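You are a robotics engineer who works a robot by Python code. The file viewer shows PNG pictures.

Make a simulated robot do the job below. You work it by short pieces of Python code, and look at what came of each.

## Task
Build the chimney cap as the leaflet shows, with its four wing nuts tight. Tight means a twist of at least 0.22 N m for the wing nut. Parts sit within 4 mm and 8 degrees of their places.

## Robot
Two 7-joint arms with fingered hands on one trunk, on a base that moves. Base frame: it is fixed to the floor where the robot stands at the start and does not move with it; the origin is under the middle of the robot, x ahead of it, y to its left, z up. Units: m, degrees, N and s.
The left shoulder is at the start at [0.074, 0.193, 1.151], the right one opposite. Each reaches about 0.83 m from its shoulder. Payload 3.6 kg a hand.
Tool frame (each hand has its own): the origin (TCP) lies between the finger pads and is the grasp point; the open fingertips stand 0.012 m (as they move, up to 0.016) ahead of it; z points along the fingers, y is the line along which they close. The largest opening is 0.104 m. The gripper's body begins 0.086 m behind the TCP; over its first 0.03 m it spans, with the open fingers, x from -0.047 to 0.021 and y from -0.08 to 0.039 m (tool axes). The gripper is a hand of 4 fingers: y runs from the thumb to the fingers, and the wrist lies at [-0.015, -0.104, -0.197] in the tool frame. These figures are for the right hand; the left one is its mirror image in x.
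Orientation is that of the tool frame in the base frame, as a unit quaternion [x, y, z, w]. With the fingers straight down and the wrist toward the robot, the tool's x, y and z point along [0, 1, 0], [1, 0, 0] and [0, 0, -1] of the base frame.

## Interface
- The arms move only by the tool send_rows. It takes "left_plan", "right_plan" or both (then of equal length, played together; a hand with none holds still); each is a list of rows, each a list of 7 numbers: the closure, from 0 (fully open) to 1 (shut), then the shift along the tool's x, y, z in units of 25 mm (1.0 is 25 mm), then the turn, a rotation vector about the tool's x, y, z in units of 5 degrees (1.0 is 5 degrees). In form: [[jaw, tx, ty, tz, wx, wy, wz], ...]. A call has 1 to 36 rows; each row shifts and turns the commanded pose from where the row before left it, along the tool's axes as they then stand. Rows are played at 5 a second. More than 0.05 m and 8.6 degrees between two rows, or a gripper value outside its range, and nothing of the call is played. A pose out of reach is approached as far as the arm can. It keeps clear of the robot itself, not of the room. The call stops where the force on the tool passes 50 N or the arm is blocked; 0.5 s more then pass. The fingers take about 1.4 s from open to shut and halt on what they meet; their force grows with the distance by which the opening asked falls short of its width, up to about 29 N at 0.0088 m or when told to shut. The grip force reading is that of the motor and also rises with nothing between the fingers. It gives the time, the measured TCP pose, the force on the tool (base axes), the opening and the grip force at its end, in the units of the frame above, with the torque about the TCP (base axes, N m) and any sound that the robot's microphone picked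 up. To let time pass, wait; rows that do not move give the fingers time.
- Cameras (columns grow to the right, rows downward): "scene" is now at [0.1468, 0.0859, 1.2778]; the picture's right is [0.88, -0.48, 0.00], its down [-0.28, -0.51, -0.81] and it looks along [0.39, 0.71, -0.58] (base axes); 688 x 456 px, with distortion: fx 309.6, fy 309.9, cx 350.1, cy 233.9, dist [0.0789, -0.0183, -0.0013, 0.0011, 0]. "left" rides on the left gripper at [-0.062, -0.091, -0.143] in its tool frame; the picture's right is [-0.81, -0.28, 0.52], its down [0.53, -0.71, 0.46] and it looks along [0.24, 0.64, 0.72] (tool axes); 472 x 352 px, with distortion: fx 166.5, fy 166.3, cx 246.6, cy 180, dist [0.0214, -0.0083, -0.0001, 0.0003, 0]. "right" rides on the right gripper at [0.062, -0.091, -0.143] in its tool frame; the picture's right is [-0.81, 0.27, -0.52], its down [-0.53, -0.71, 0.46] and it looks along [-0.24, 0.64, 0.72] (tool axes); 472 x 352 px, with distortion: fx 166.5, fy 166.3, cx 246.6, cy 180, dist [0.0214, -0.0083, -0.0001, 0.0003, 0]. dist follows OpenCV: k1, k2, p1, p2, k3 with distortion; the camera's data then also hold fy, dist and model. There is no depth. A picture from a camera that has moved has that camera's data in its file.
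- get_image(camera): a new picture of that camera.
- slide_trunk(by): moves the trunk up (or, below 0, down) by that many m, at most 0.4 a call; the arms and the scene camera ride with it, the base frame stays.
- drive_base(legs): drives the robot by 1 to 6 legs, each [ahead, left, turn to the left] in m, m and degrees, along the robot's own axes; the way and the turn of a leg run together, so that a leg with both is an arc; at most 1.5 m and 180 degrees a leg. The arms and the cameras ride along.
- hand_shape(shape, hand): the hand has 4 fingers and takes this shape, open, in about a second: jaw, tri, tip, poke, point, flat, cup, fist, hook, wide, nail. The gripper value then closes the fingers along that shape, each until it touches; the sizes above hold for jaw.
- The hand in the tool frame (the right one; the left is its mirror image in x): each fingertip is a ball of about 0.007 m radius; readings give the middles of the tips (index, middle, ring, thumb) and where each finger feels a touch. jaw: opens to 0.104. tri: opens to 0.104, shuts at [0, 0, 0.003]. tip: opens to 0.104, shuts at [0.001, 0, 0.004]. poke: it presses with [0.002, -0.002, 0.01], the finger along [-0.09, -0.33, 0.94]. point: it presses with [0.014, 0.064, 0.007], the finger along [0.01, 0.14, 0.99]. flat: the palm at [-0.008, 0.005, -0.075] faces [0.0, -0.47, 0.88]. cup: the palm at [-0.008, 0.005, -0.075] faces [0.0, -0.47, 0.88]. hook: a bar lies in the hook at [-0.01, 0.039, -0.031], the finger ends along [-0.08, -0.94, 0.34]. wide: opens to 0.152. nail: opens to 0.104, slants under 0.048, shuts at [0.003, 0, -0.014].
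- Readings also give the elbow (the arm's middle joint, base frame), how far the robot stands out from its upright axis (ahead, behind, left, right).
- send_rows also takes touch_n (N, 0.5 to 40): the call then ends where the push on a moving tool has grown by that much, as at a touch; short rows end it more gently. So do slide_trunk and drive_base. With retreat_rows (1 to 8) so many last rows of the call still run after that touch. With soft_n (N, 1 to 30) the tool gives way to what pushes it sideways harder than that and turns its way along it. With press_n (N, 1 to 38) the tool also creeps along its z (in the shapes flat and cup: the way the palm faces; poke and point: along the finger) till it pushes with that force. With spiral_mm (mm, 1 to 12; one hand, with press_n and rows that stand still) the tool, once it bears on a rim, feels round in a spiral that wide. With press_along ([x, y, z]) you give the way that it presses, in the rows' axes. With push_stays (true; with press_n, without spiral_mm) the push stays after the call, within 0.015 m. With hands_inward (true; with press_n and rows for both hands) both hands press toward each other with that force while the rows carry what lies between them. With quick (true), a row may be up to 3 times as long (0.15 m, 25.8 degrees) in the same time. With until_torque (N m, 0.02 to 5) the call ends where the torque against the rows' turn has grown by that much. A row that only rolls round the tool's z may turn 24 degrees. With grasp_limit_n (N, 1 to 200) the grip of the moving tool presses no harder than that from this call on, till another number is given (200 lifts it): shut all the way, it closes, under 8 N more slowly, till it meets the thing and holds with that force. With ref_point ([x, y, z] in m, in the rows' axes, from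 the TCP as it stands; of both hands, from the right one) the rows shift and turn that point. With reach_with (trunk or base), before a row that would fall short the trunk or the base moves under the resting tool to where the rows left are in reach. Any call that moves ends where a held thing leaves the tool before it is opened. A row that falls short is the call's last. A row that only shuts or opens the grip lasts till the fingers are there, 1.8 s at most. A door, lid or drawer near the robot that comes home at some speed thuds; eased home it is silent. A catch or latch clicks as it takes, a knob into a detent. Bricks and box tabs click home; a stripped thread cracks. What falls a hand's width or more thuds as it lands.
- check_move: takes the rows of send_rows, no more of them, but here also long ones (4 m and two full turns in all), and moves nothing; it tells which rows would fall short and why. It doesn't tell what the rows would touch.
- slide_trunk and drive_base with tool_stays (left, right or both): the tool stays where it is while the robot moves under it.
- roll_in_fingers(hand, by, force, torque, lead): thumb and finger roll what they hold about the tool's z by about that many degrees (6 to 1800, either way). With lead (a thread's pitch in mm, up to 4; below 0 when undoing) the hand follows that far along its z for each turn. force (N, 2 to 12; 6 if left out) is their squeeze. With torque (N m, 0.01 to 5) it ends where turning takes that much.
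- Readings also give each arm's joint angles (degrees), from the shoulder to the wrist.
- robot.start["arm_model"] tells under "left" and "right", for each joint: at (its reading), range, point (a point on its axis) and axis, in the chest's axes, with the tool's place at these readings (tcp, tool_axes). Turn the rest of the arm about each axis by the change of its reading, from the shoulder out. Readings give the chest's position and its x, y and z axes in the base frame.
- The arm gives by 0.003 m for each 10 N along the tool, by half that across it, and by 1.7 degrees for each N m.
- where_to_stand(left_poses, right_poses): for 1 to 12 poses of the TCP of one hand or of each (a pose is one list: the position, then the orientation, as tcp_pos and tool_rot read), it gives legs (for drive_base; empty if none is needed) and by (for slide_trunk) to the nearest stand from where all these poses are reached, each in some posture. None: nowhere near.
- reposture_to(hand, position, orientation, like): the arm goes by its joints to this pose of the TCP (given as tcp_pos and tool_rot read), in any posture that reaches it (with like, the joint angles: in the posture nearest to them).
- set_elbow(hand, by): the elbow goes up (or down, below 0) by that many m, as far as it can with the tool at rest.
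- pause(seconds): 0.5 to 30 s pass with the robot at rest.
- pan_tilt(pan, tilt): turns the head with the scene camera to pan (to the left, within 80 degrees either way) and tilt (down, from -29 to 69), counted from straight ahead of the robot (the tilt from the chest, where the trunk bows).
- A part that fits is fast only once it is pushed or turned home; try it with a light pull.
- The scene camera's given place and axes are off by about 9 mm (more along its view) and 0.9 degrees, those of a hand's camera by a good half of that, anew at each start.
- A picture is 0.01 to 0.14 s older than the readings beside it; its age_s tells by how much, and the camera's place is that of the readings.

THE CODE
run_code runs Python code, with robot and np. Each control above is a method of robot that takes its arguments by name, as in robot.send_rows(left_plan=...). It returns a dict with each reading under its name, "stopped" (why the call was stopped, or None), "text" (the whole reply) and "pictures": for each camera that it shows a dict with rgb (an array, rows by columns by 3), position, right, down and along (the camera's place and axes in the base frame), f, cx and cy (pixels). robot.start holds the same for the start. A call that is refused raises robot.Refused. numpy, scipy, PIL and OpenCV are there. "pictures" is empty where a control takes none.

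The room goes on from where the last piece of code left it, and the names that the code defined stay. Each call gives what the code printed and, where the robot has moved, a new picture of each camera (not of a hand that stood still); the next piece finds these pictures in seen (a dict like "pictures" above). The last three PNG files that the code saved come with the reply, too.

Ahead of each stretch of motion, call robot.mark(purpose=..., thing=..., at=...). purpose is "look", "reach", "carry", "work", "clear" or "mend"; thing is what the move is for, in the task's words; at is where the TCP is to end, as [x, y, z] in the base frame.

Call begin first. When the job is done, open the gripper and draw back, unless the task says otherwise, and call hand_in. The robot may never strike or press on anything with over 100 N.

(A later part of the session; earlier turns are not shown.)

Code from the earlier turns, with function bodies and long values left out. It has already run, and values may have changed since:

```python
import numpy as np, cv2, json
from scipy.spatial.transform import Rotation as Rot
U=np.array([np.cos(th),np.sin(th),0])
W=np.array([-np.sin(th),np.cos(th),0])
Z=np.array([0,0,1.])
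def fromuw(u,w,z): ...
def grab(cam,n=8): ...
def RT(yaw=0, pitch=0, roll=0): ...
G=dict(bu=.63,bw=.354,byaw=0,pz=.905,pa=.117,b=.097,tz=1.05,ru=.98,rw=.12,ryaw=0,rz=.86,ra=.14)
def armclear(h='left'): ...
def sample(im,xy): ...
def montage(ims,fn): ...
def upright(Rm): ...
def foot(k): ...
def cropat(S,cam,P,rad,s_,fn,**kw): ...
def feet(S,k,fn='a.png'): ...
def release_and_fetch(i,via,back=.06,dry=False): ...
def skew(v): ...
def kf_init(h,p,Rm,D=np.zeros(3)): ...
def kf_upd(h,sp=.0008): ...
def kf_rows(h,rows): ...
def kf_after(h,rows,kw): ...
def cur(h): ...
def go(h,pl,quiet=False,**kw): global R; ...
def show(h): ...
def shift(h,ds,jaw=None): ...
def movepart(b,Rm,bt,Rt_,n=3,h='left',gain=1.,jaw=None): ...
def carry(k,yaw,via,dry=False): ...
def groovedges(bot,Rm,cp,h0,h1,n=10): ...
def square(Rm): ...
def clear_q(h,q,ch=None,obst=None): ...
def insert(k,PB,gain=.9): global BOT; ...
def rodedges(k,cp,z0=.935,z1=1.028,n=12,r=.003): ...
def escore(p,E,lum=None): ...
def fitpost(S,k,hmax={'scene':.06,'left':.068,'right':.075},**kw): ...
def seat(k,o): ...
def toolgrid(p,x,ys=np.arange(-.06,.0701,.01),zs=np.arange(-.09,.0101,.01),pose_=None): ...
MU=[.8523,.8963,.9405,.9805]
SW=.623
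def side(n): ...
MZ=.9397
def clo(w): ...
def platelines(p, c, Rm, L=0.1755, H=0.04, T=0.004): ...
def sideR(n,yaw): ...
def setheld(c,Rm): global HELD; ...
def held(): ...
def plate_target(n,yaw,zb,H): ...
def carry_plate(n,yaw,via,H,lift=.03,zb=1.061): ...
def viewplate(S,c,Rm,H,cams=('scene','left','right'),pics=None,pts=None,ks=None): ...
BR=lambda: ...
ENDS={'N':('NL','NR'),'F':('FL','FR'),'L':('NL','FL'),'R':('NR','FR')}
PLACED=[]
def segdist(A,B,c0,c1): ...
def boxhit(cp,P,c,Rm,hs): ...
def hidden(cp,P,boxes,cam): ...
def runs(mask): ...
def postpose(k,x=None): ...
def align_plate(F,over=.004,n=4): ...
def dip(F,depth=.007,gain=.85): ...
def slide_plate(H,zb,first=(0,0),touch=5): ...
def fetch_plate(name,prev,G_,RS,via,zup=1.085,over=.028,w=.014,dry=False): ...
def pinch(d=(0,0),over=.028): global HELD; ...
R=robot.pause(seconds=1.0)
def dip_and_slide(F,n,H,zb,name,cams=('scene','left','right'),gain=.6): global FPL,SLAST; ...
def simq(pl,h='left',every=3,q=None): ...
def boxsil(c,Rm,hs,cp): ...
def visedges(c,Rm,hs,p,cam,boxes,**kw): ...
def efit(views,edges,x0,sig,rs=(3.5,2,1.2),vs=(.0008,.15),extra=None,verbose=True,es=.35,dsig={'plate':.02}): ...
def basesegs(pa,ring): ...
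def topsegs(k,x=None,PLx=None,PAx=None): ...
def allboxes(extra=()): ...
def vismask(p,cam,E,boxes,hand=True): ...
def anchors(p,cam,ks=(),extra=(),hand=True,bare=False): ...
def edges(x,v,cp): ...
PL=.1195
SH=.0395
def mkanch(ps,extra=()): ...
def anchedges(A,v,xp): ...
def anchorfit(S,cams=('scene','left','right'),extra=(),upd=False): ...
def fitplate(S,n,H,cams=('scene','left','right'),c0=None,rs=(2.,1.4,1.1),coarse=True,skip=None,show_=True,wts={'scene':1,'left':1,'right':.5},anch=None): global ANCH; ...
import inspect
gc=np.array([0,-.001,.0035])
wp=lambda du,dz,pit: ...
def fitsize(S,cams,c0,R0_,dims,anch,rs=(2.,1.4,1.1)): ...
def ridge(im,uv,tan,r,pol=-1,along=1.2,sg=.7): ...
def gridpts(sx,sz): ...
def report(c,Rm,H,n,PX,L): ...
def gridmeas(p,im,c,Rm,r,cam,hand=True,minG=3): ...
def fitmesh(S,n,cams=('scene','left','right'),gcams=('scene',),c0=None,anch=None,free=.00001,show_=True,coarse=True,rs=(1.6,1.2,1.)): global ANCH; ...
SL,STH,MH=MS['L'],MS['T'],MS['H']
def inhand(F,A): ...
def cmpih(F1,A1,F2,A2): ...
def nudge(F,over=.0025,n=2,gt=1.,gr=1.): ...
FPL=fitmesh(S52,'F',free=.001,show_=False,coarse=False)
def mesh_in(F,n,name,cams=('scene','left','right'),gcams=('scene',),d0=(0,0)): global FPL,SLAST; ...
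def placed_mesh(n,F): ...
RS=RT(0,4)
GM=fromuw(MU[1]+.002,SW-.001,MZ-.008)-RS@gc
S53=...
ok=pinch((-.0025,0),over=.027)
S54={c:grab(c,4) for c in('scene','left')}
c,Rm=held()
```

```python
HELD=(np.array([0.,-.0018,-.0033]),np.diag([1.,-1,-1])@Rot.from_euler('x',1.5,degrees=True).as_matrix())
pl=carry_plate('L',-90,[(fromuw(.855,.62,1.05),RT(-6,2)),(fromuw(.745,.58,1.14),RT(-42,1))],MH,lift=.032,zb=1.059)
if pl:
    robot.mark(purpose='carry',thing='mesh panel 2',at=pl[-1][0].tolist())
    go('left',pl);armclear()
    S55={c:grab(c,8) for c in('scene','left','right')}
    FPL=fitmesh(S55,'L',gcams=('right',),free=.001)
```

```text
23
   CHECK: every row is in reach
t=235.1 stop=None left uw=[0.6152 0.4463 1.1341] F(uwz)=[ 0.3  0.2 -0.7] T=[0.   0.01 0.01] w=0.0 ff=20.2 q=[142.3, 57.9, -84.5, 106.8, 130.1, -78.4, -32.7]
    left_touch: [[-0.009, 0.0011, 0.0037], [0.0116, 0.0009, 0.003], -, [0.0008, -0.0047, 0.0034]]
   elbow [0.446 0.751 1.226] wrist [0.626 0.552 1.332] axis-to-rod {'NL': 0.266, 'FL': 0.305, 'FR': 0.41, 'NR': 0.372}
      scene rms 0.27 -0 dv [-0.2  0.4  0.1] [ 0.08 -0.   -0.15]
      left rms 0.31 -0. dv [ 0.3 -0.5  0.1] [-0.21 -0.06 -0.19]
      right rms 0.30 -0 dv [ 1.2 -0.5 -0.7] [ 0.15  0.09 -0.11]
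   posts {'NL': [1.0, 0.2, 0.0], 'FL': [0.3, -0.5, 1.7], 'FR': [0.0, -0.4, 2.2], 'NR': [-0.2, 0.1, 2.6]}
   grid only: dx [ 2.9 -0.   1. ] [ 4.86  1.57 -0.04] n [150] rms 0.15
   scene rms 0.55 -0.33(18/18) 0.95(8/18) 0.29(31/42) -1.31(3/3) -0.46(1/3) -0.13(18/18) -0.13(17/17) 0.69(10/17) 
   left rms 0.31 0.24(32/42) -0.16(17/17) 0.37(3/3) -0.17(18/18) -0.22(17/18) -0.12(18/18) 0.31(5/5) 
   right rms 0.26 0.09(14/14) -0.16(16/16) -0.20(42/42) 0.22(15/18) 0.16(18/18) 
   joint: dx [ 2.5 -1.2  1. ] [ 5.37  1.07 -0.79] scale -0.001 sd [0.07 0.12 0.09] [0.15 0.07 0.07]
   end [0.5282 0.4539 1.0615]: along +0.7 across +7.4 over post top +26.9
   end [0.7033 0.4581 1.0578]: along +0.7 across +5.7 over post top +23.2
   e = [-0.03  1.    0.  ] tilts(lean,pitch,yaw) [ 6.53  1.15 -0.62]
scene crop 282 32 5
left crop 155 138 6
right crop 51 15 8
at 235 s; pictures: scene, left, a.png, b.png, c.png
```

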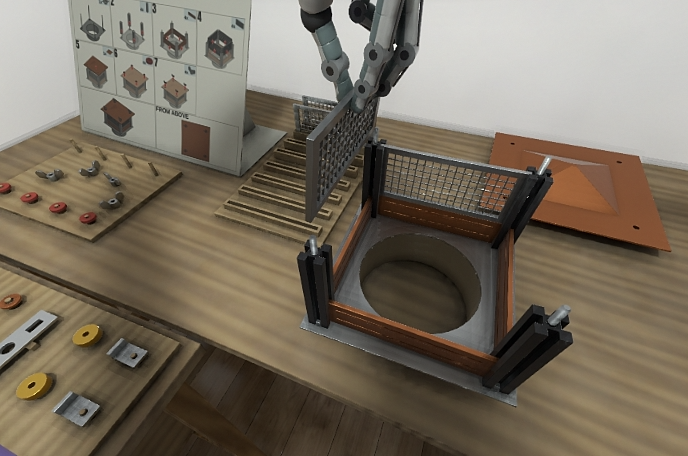

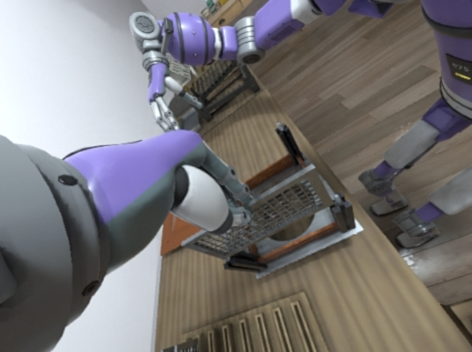

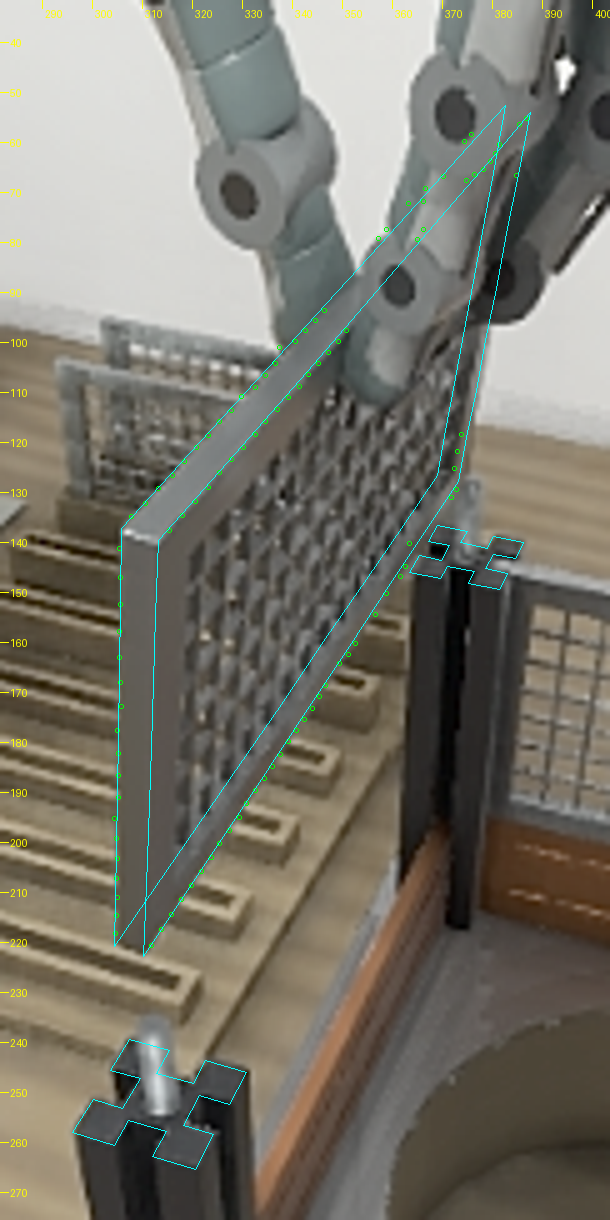

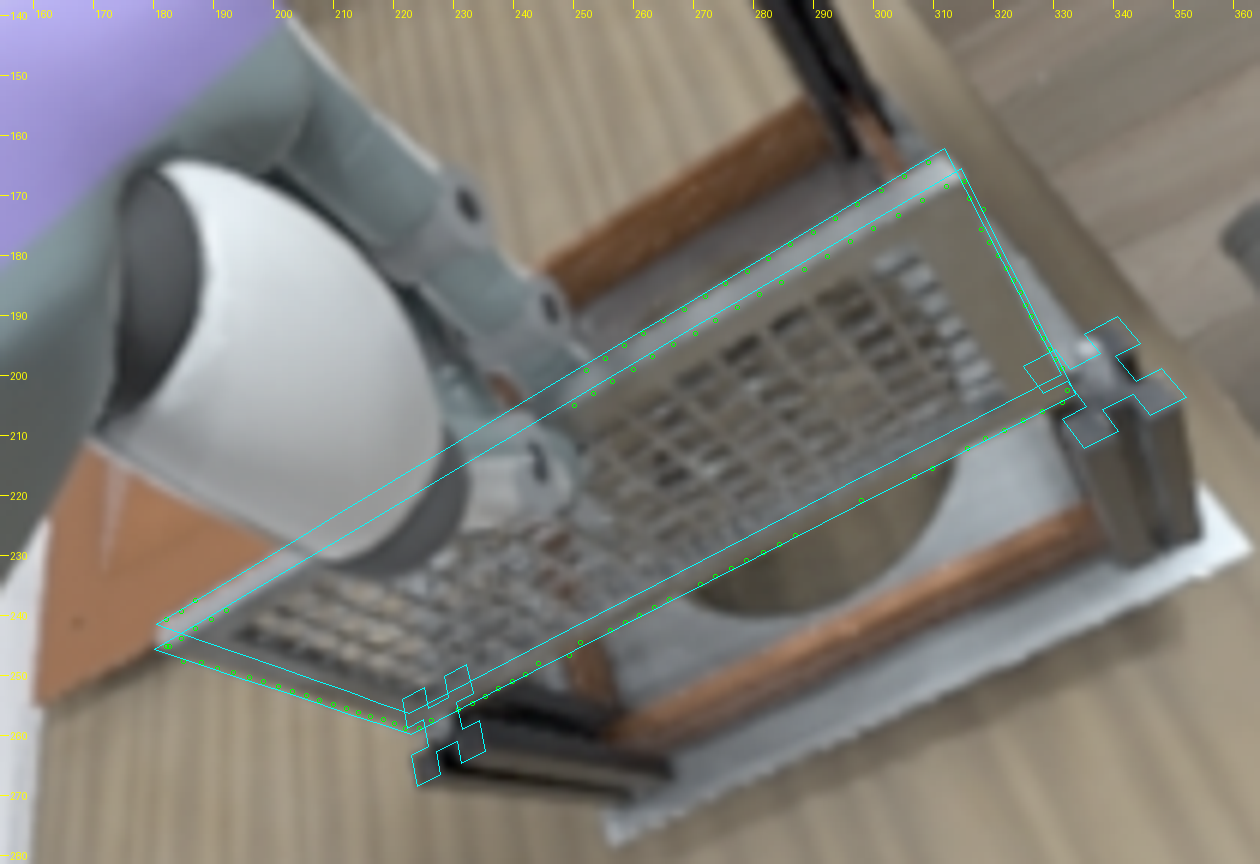

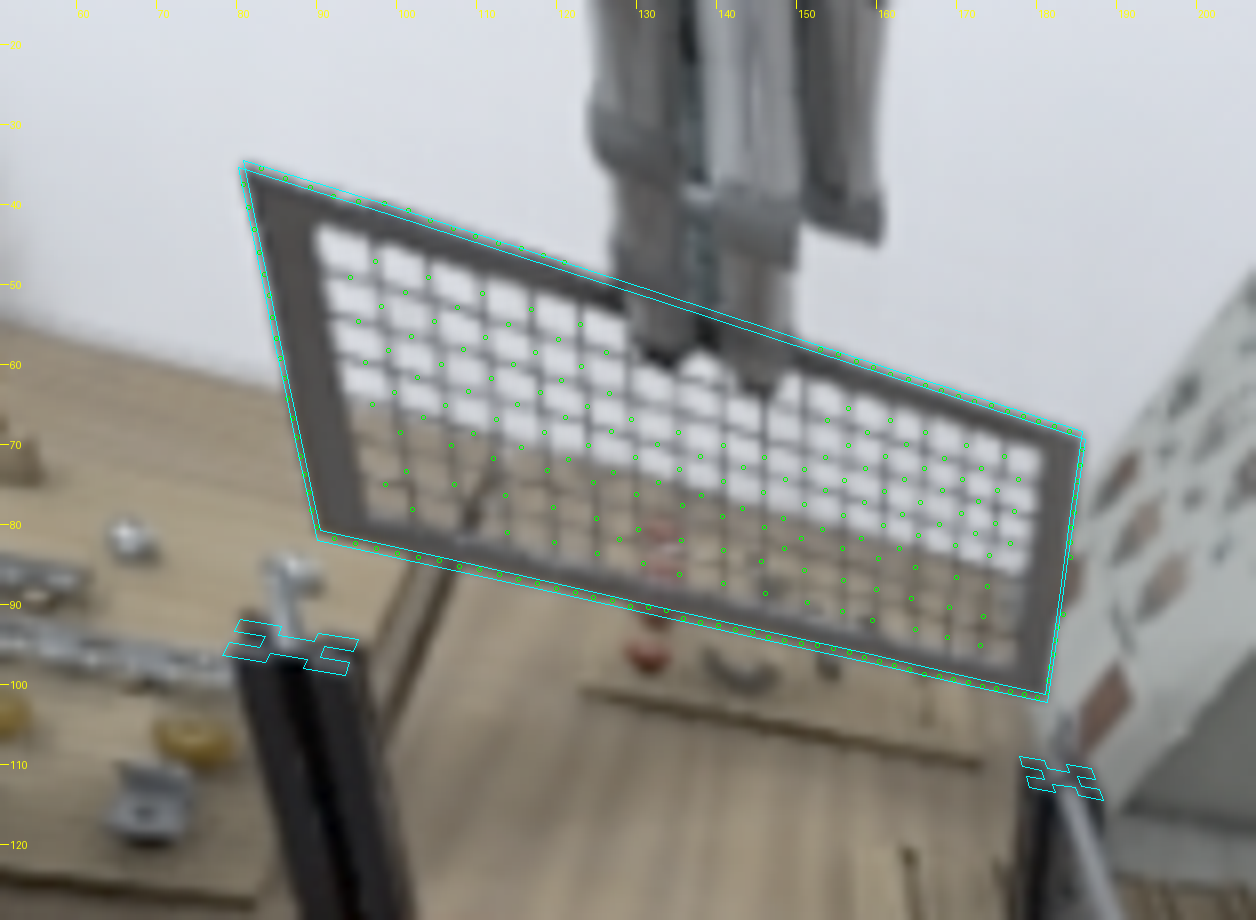

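```python
Fp,Ap=FPL,ANCH
align_plate(FPL,over=.004,n=4)
S56={c:grab(c,8) for c in('scene','left','right')}
FPL=fitmesh(S56,'L',gcams=('right',),free=.001);cmpih(Fp,Ap,FPL,ANCH)
```

```text
t=236.2 stop=None left uw=[0.6139 0.4493 1.1147] F(uwz)=[-0.7 -0.7 -1.1] T=[ 0.01 -0.01 -0.02] w=0.0 ff=20.2 q=[137.5, 63.5, -83.5, 111.1, 130.5, -71.6, -36.4]
    left_touch: [[-0.0093, 0.0004, 0.0041], [0.011, 0.0009, 0.0035], -, [-0.0001, -0.0036, 0.0033]]
      scene rms 0.25 0. dv [-0.5  0.6  0.1] [ 0.09  0.01 -0.15]
      left rms 0.23 -0. dv [ 0.6 -0.   1.2] [-0.    0.09 -0.19]
      right rms 0.32 -0 dv [ 1.2 -0.4 -0.4] [ 0.16  0.05 -0.12]
   posts {'NL': [0.8, 0.1, 0.3], 'FL': [0.4, -0.3, 2.2], 'FR': [0.0, -0.4, 2.6], 'NR': [-0.3, 0.1, 2.2]}
   grid only: dx [-0.7 -0.4 -1.6] [0.39 0.81 0.15] n [118] rms 0.26
   scene rms 0.39 -0.08(18/18) -0.00(6/15) 0.02(40/42) -1.73(1/3) 0.01(15/15) -0.09(17/17) 1.46(3/9) 
   left rms 0.28 0.02(33/42) -0.06(17/17) 0.06(2/2) 0.04(14/18) -0.13(15/18) -0.03(18/18) 0.08(4/4) 
   right rms 0.23 0.00(14/14) -0.10(16/16) -0.16(40/42) 0.18(15/18) 0.14(18/18) 
   joint: dx [-0.8 -1.6 -1.6] [-0.17  0.65 -0.22] scale -0.0009 sd [0.09 0.13 0.1 ] [0.17 0.08 0.06]
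   end [0.5271 0.4467 1.0391]: along -0.7 across +0.3 over post top +4.5
   end [0.7022 0.4519 1.0371]: along -0.7 across -0.6 over post top +2.5
   e = [-0.03  1.    0.  ] tilts(lean,pitch,yaw) [ 0.34  0.66 -0.29]
scene crop 283 54 5
left crop 156 137 6
right crop 53 30 9
   hand turned [-6.19 -1.13  0.56] panel in hand [-0.    0.64 -0.16] [-0.3 -0.4 -0.6]
at 236 s; pictures: scene, left, a.png, b.png, c.png
```

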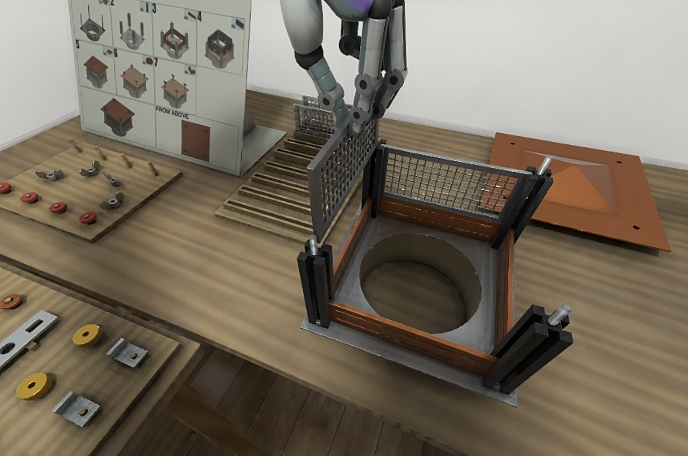

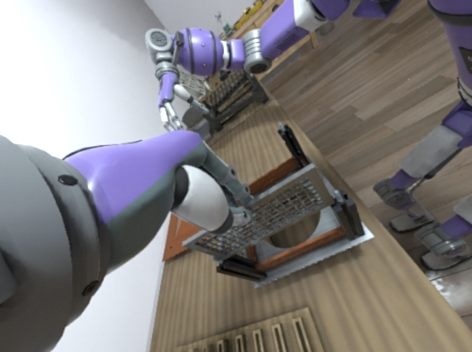

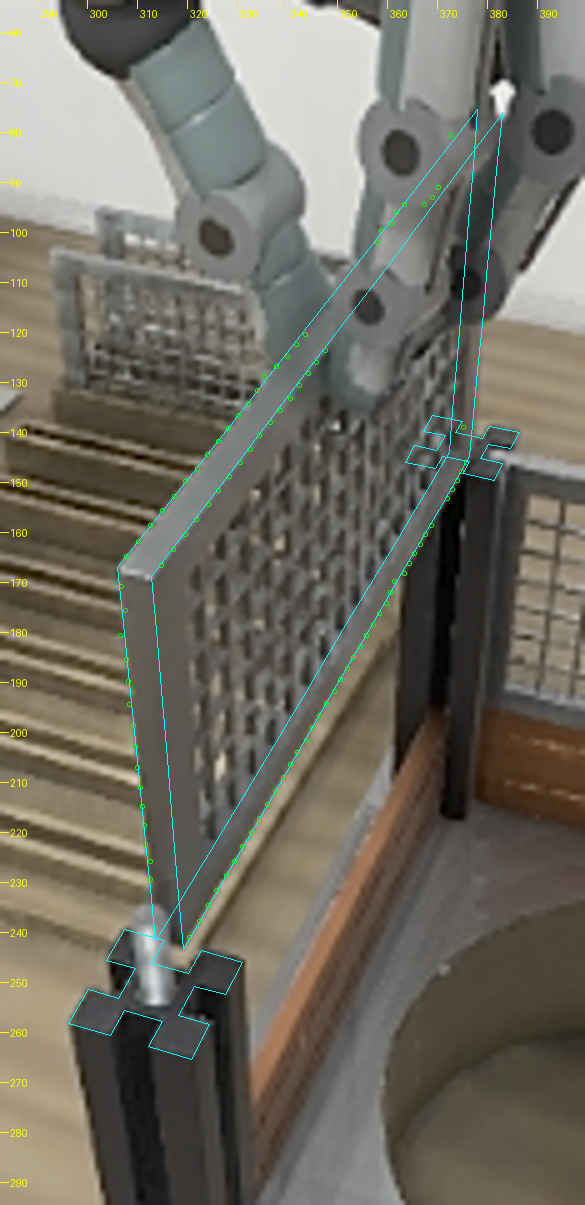

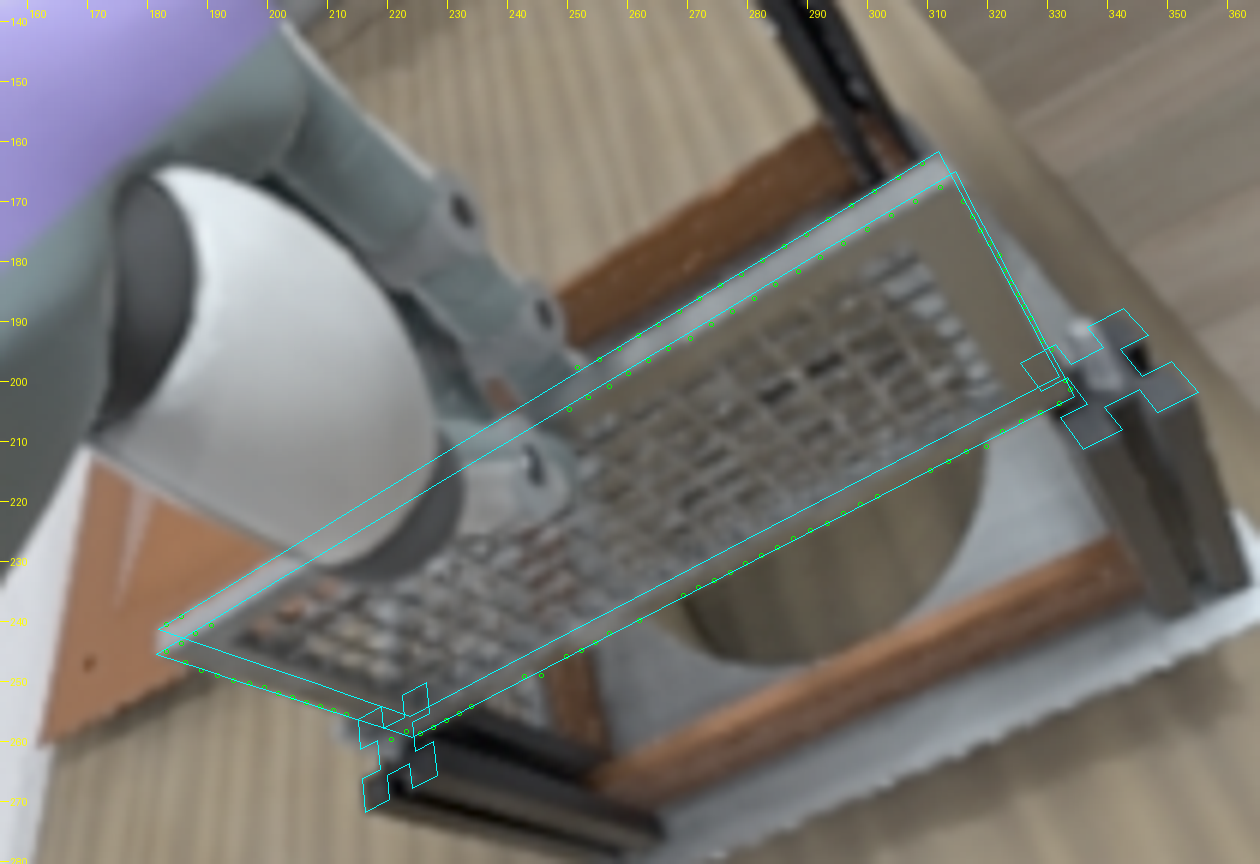

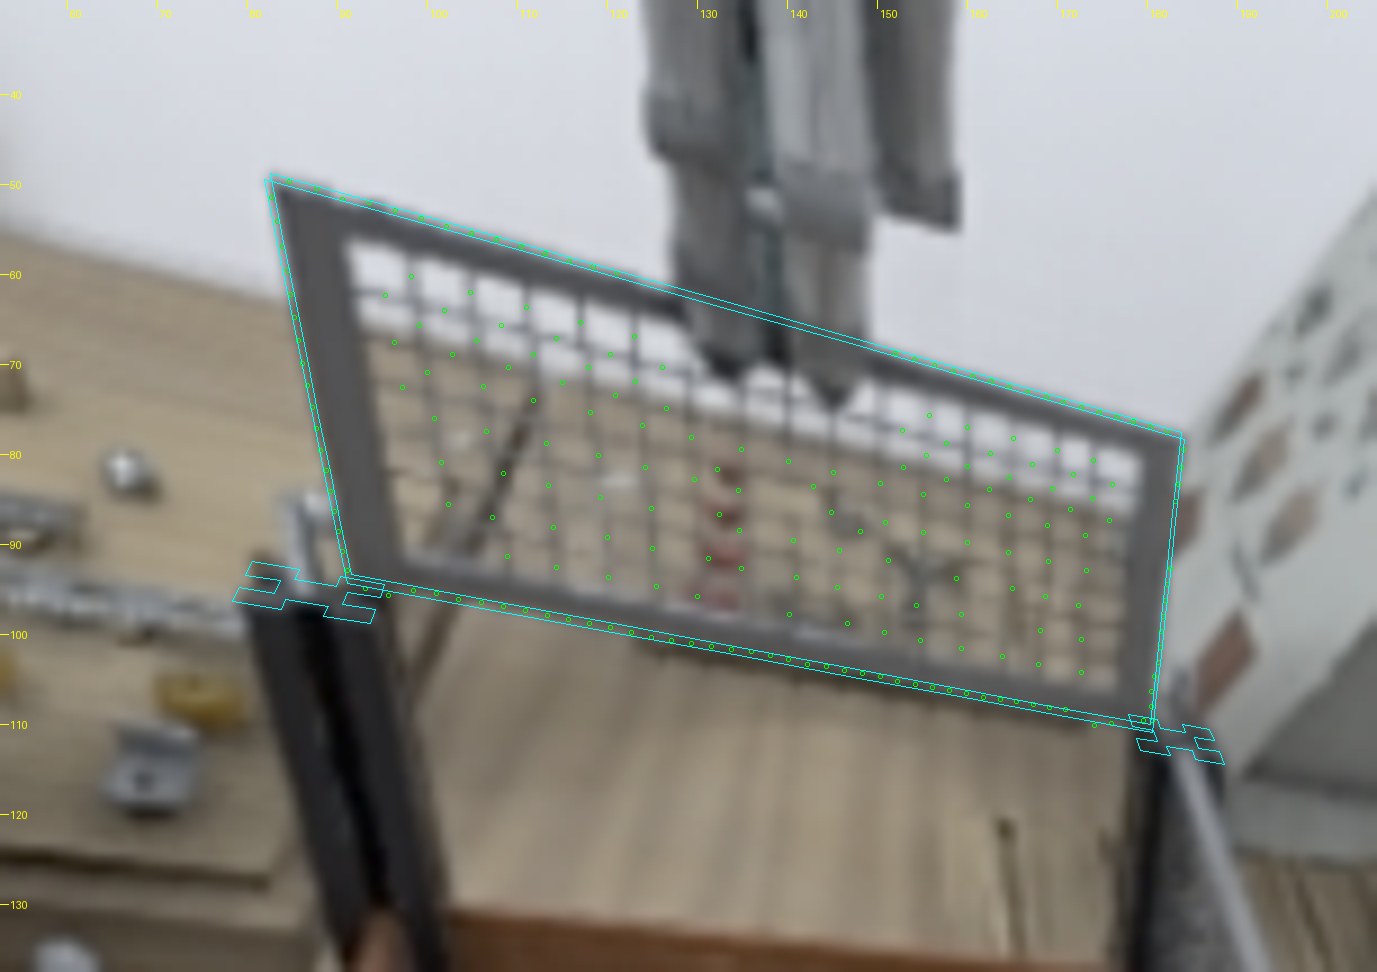

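```python
print(mesh_in(FPL,'L','mesh panel 2',gcams=('right',),d0=(.0005,0)))
```

```text
t=237.4 stop=None left uw=[0.6132 0.4487 1.1042] F(uwz)=[ 0.1 -0.9 -0.9] T=[ 0.03 -0.04  0.03] w=0.0 ff=20.6 q=[136.4, 63.9, -83.8, 112.0, 129.8, -70.7, -36.6]
    left_touch: [[-0.0088, 0.0005, 0.0042], [0.0111, 0.002, 0.0039], -, [0.0002, -0.0034, 0.0027]]
      scene rms 0.29 -0 dv [-0.2  0.5  0. ] [ 0.11 -0.01 -0.13]
      left rms 0.23 -0. dv [ 0.2 -0.6 -0.3] [-0.07 -0.02 -0.19]
      right rms 0.33 -0 dv [ 1.3 -0.6 -0.4] [ 0.1   0.04 -0.06]
   posts {'NL': [1.0, 0.2, 0.1], 'FL': [0.2, -0.3, 1.8], 'FR': [0.0, -0.4, 2.5], 'NR': [-0.3, 0.1, 2.3]}
   grid only: dx [1.6 1.2 1.6] [-0.19  0.34  0.61] n [105] rms 0.25
   scene rms 0.35 -0.20(18/18) 0.20(10/16) 0.02(29/40) -0.02(13/13) -0.02(17/17) 0.12(5/10) 
   left rms 0.29 0.24(28/40) -0.10(17/17) 0.01(3/3) -0.25(13/17) -0.14(15/18) -0.11(18/18) 0.11(4/4) 
   right rms 0.22 0.12(14/14) -0.13(16/16) -0.13(39/40) 0.12(13/17) 0.12(17/18) 
   joint: dx [1.2 0.4 1.3] [ 0.08 -0.08  0.03] scale -0.0003 sd [0.09 0.15 0.1 ] [0.2  0.08 0.07]
   end [0.5277 0.4466 1.0298]: along -0.1 across +0.1 over post top -4.8
   end [0.7028 0.4519 1.028 ]: along -0.1 across -0.6 over post top -6.6
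   e = [-0.03  1.    0.  ] tilts(lean,pitch,yaw) [ 0.41  0.58 -0.25]
t=241.4 stop=stopped in row 9 (left hand): the force on the tool changed by as much as was asked; the commanded pose now lies on the row's line, as far along as the tool got left uw=[0.6133 0.449  1.0303] F(uwz)=[-2.2 -0.9  0.4] T=[-0.01  0.01  0.04] w=0.0 ff=19.9 q=[129.5, 67.0, -88.8, 116.8, 124.6, -62.4, -41.4]
    left_touch: [[-0.0085, 0.0014, 0.0045], [0.0102, 0.0012, 0.003], -, [0.0008, -0.0059, 0.0034]]
   elbow [0.418 0.778 1.174] wrist [0.619 0.574 1.215] axis-to-rod {'NL': 0.228, 'FL': 0.22, 'FR': 0.363, 'NR': 0.368}
   lower edge over its seat mm -0.9
scene crop 293 123 6
left crop 157 136 6
right crop 66 79 10
True
at 241 s; pictures: scene, left, a.png, b.png, c.png
```

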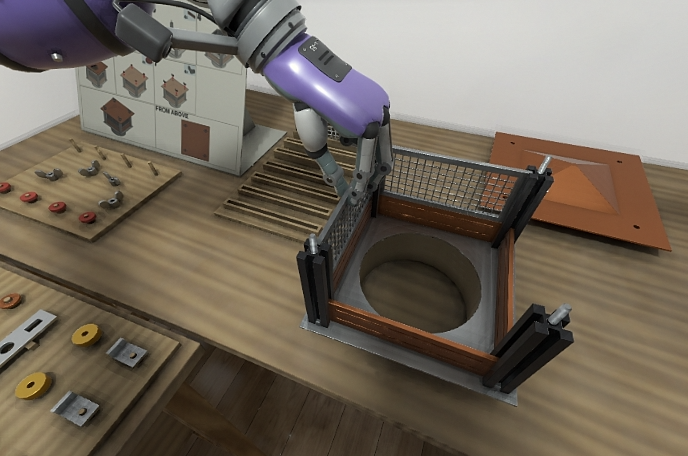

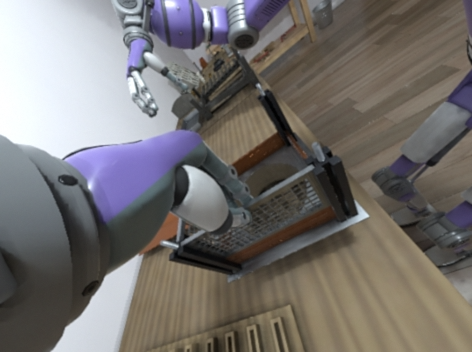

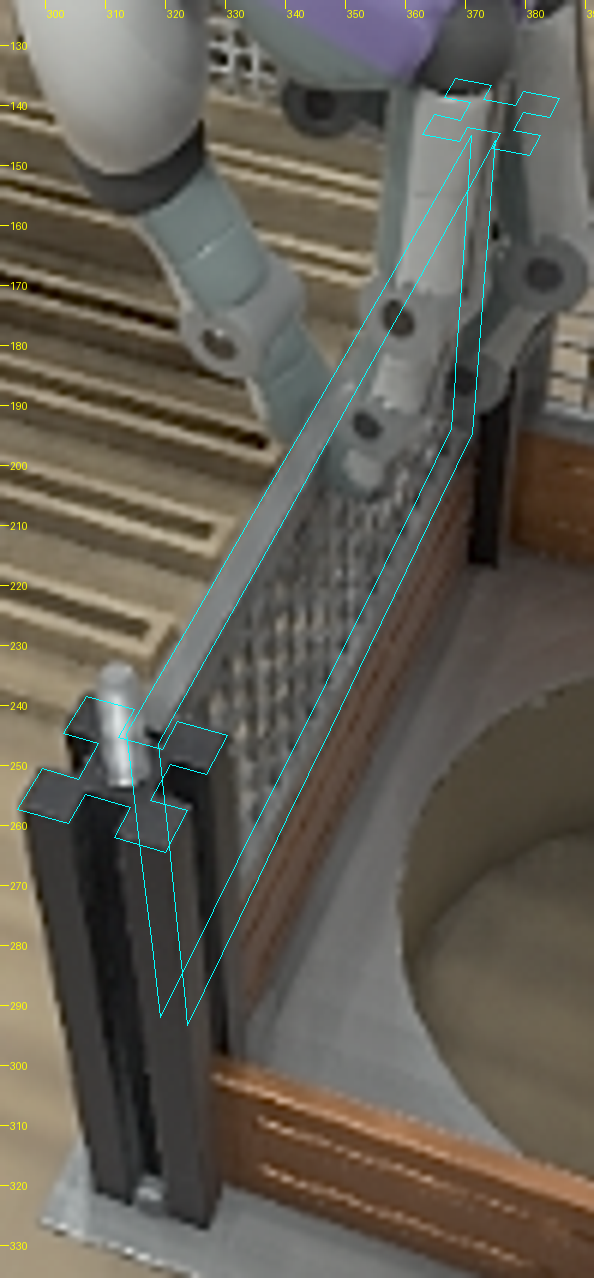

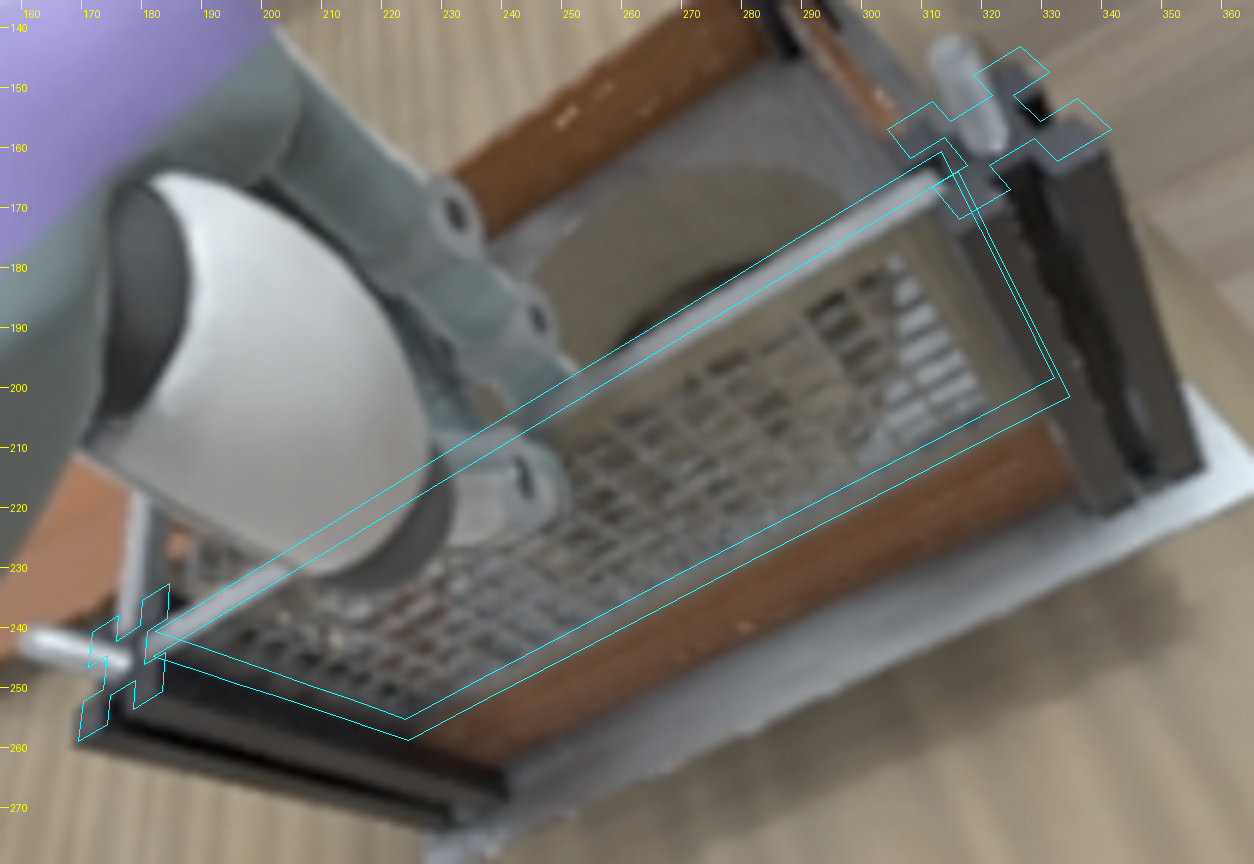

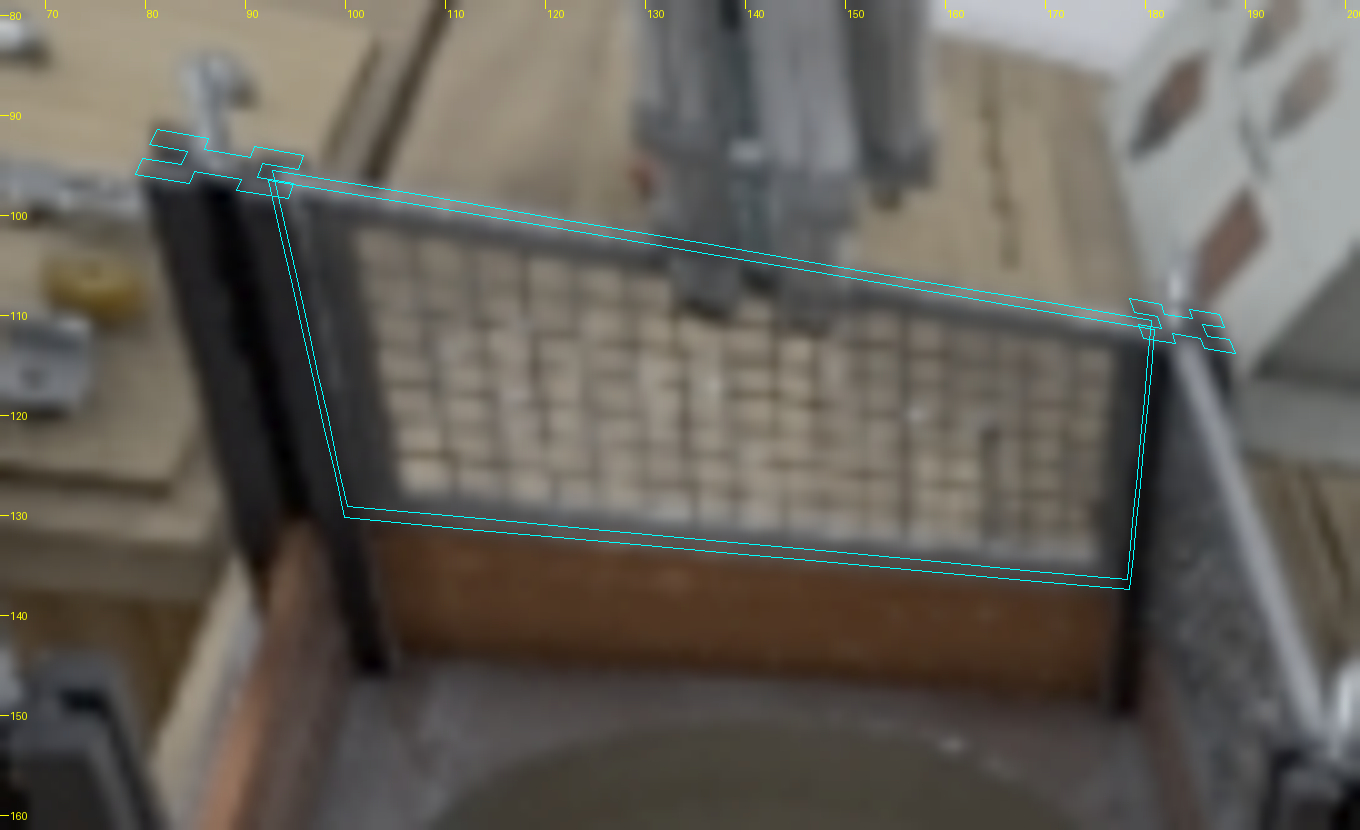

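```python
placed_mesh('L',FPL)
RS=RT(0,9)
GM=fromuw(MU[2],SW-.001,MZ-.0095)-RS@gc
S57=fetch_plate('mesh panel 3','mesh panel 2',GM,RS,[(fromuw(.75,.545,1.088),RT(-42,4)),(fromuw(.90,.612,1.045),RT(-6,9))],zup=1.082,over=.026,w=.012)
if S57:
    viewplate(S57,fromuw(MU[2],SW-.001,MZ-.001),np.array([W,-U,Z]).T,MH,cams=('scene','left'),ks=['FR'])
```

```text
19
   CHECK: every row is in reach
t=246.8 stop=None left uw=[0.9412 0.6218 0.9566] F(uwz)=[-0.1 -0.7  0.6] T=[ 0.02 -0.04  0.  ] w=0.0124 ff=0.1 q=[124.1, 41.4, -102.1, 56.9, 80.6, -40.3, 24.3]
   elbow [0.523 0.686 1.161] wrist [0.808 0.637 1.136] axis-to-rod {'NL': 0.218, 'FL': 0.216, 'FR': 0.392, 'NR': 0.366}
[[-0.0089, 0.0129, 0.0045], [0.0082, 0.0128, 0.0037], [0.0249, -0.0074, -0.0566], [-0.0004, -0.0144, 0.0032]] err [ 0.3 -0.2 -3.2]
scene crop 271 86 11
left crop 170 152 6
at 247 s; pictures: scene, left, a.png, b.png
```

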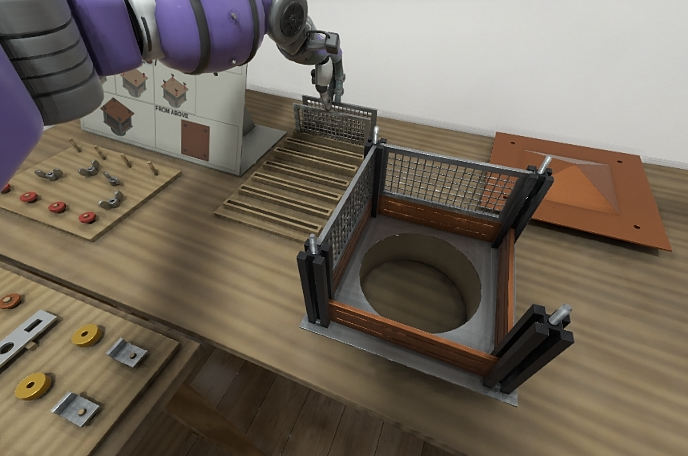

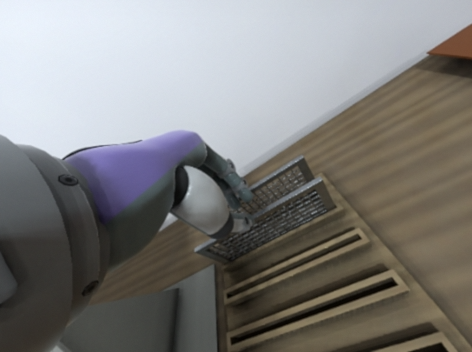

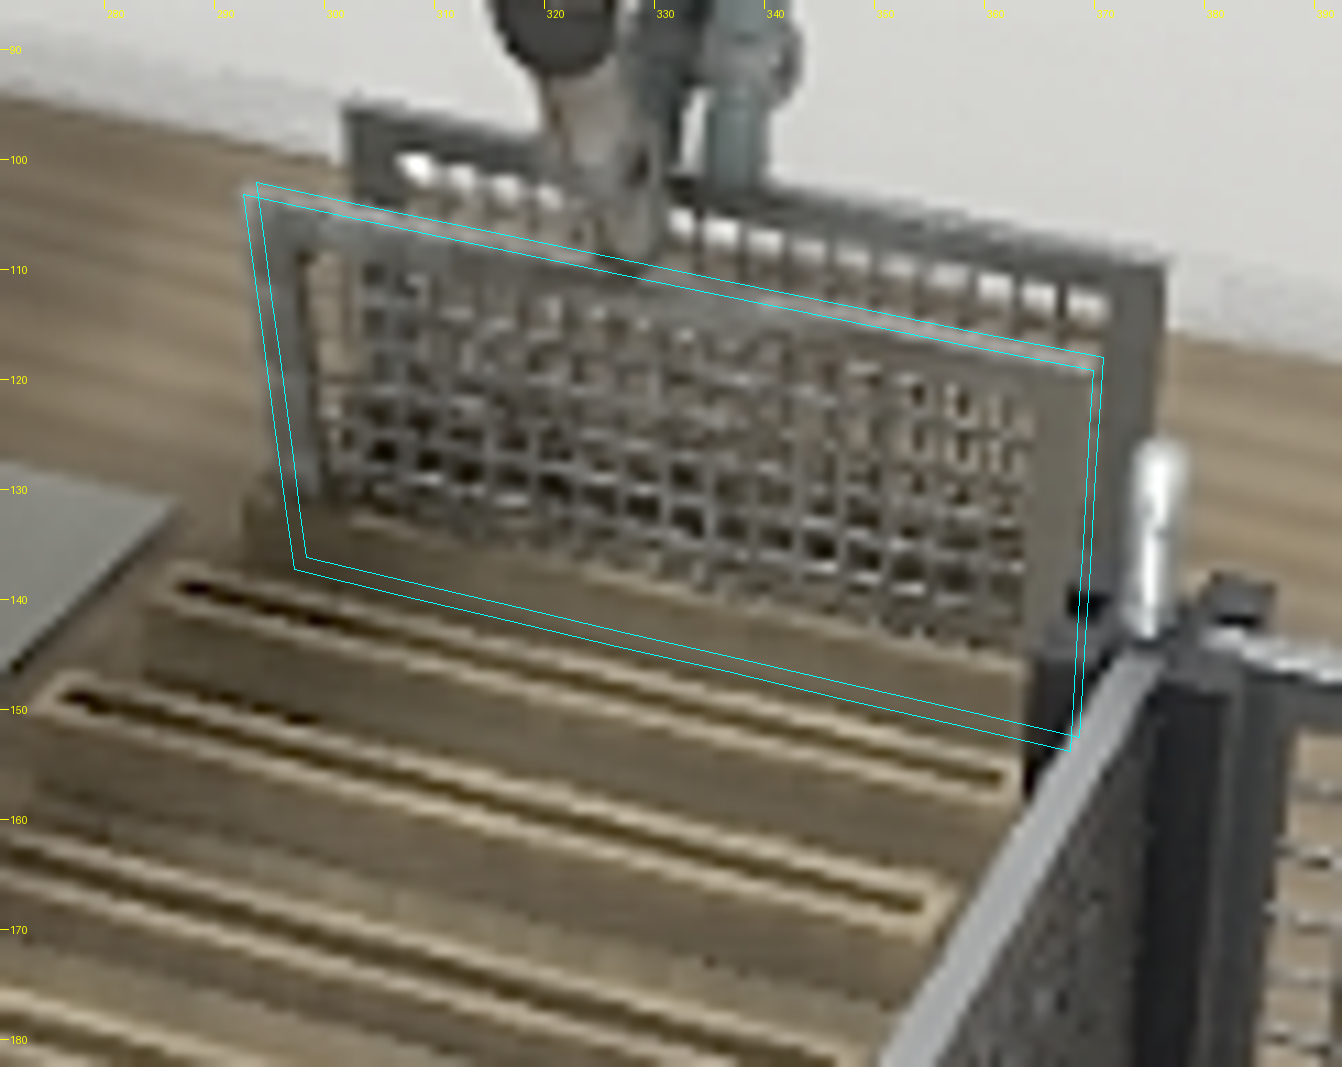

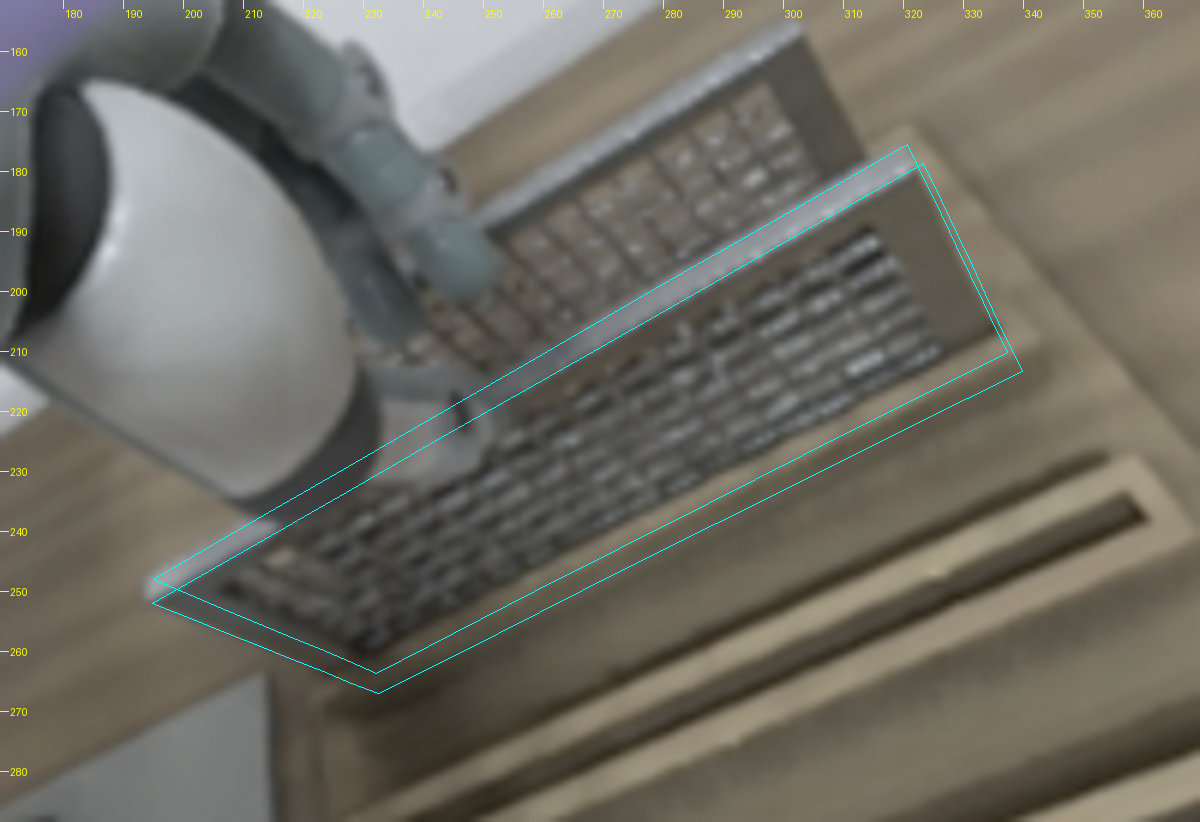

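```python
ok=pinch((-.0005,.0005),over=.0255);print(ok,R['left_fingertips'])
HELD=(np.array([0.,-.0005,-.0055]),np.diag([1.,-1,-1])@Rot.from_euler('x',6,degrees=True).as_matrix())
S58={c:grab(c,4) for c in('scene','left')}
c,Rm=held();viewplate(S58,c,Rm,MH,cams=('scene','left'),ks=['FR'])
```

```text
t=248.2 stop=None left uw=[0.9408 0.6213 0.9329] F(uwz)=[-0.   0.2  0. ] T=[-0.01  0.   -0.01] w=0.0124 ff=0.0 q=[121.5, 41.4, -102.1, 56.9, 78.9, -38.0, 25.7]
t=249.5 stop=None left uw=[0.9407 0.6215 0.9327] F(uwz)=[-0.3 -0.3  1.2] T=[-0.   -0.01  0.05] w=0.0011 ff=20.0 q=[121.5, 41.4, -102.1, 56.9, 78.9, -38.0, 25.7]
    left_mean force: [-0.32, 0.07, 0.27]
    left_touch: [[-0.0104, 0.0025, 0.0032], [0.0073, 0.0024, 0.0035], -, [-0.0008, -0.0032, 0.0035]]
True [[-0.0098, 0.006, 0.0041], [0.0075, 0.0056, 0.0042], [0.0256, -0.0072, -0.0608], [-0.001, -0.0085, 0.0026]]
scene crop 271 87 11
left crop 154 135 6
at 250 s; pictures: scene, left, a.png, b.png
```

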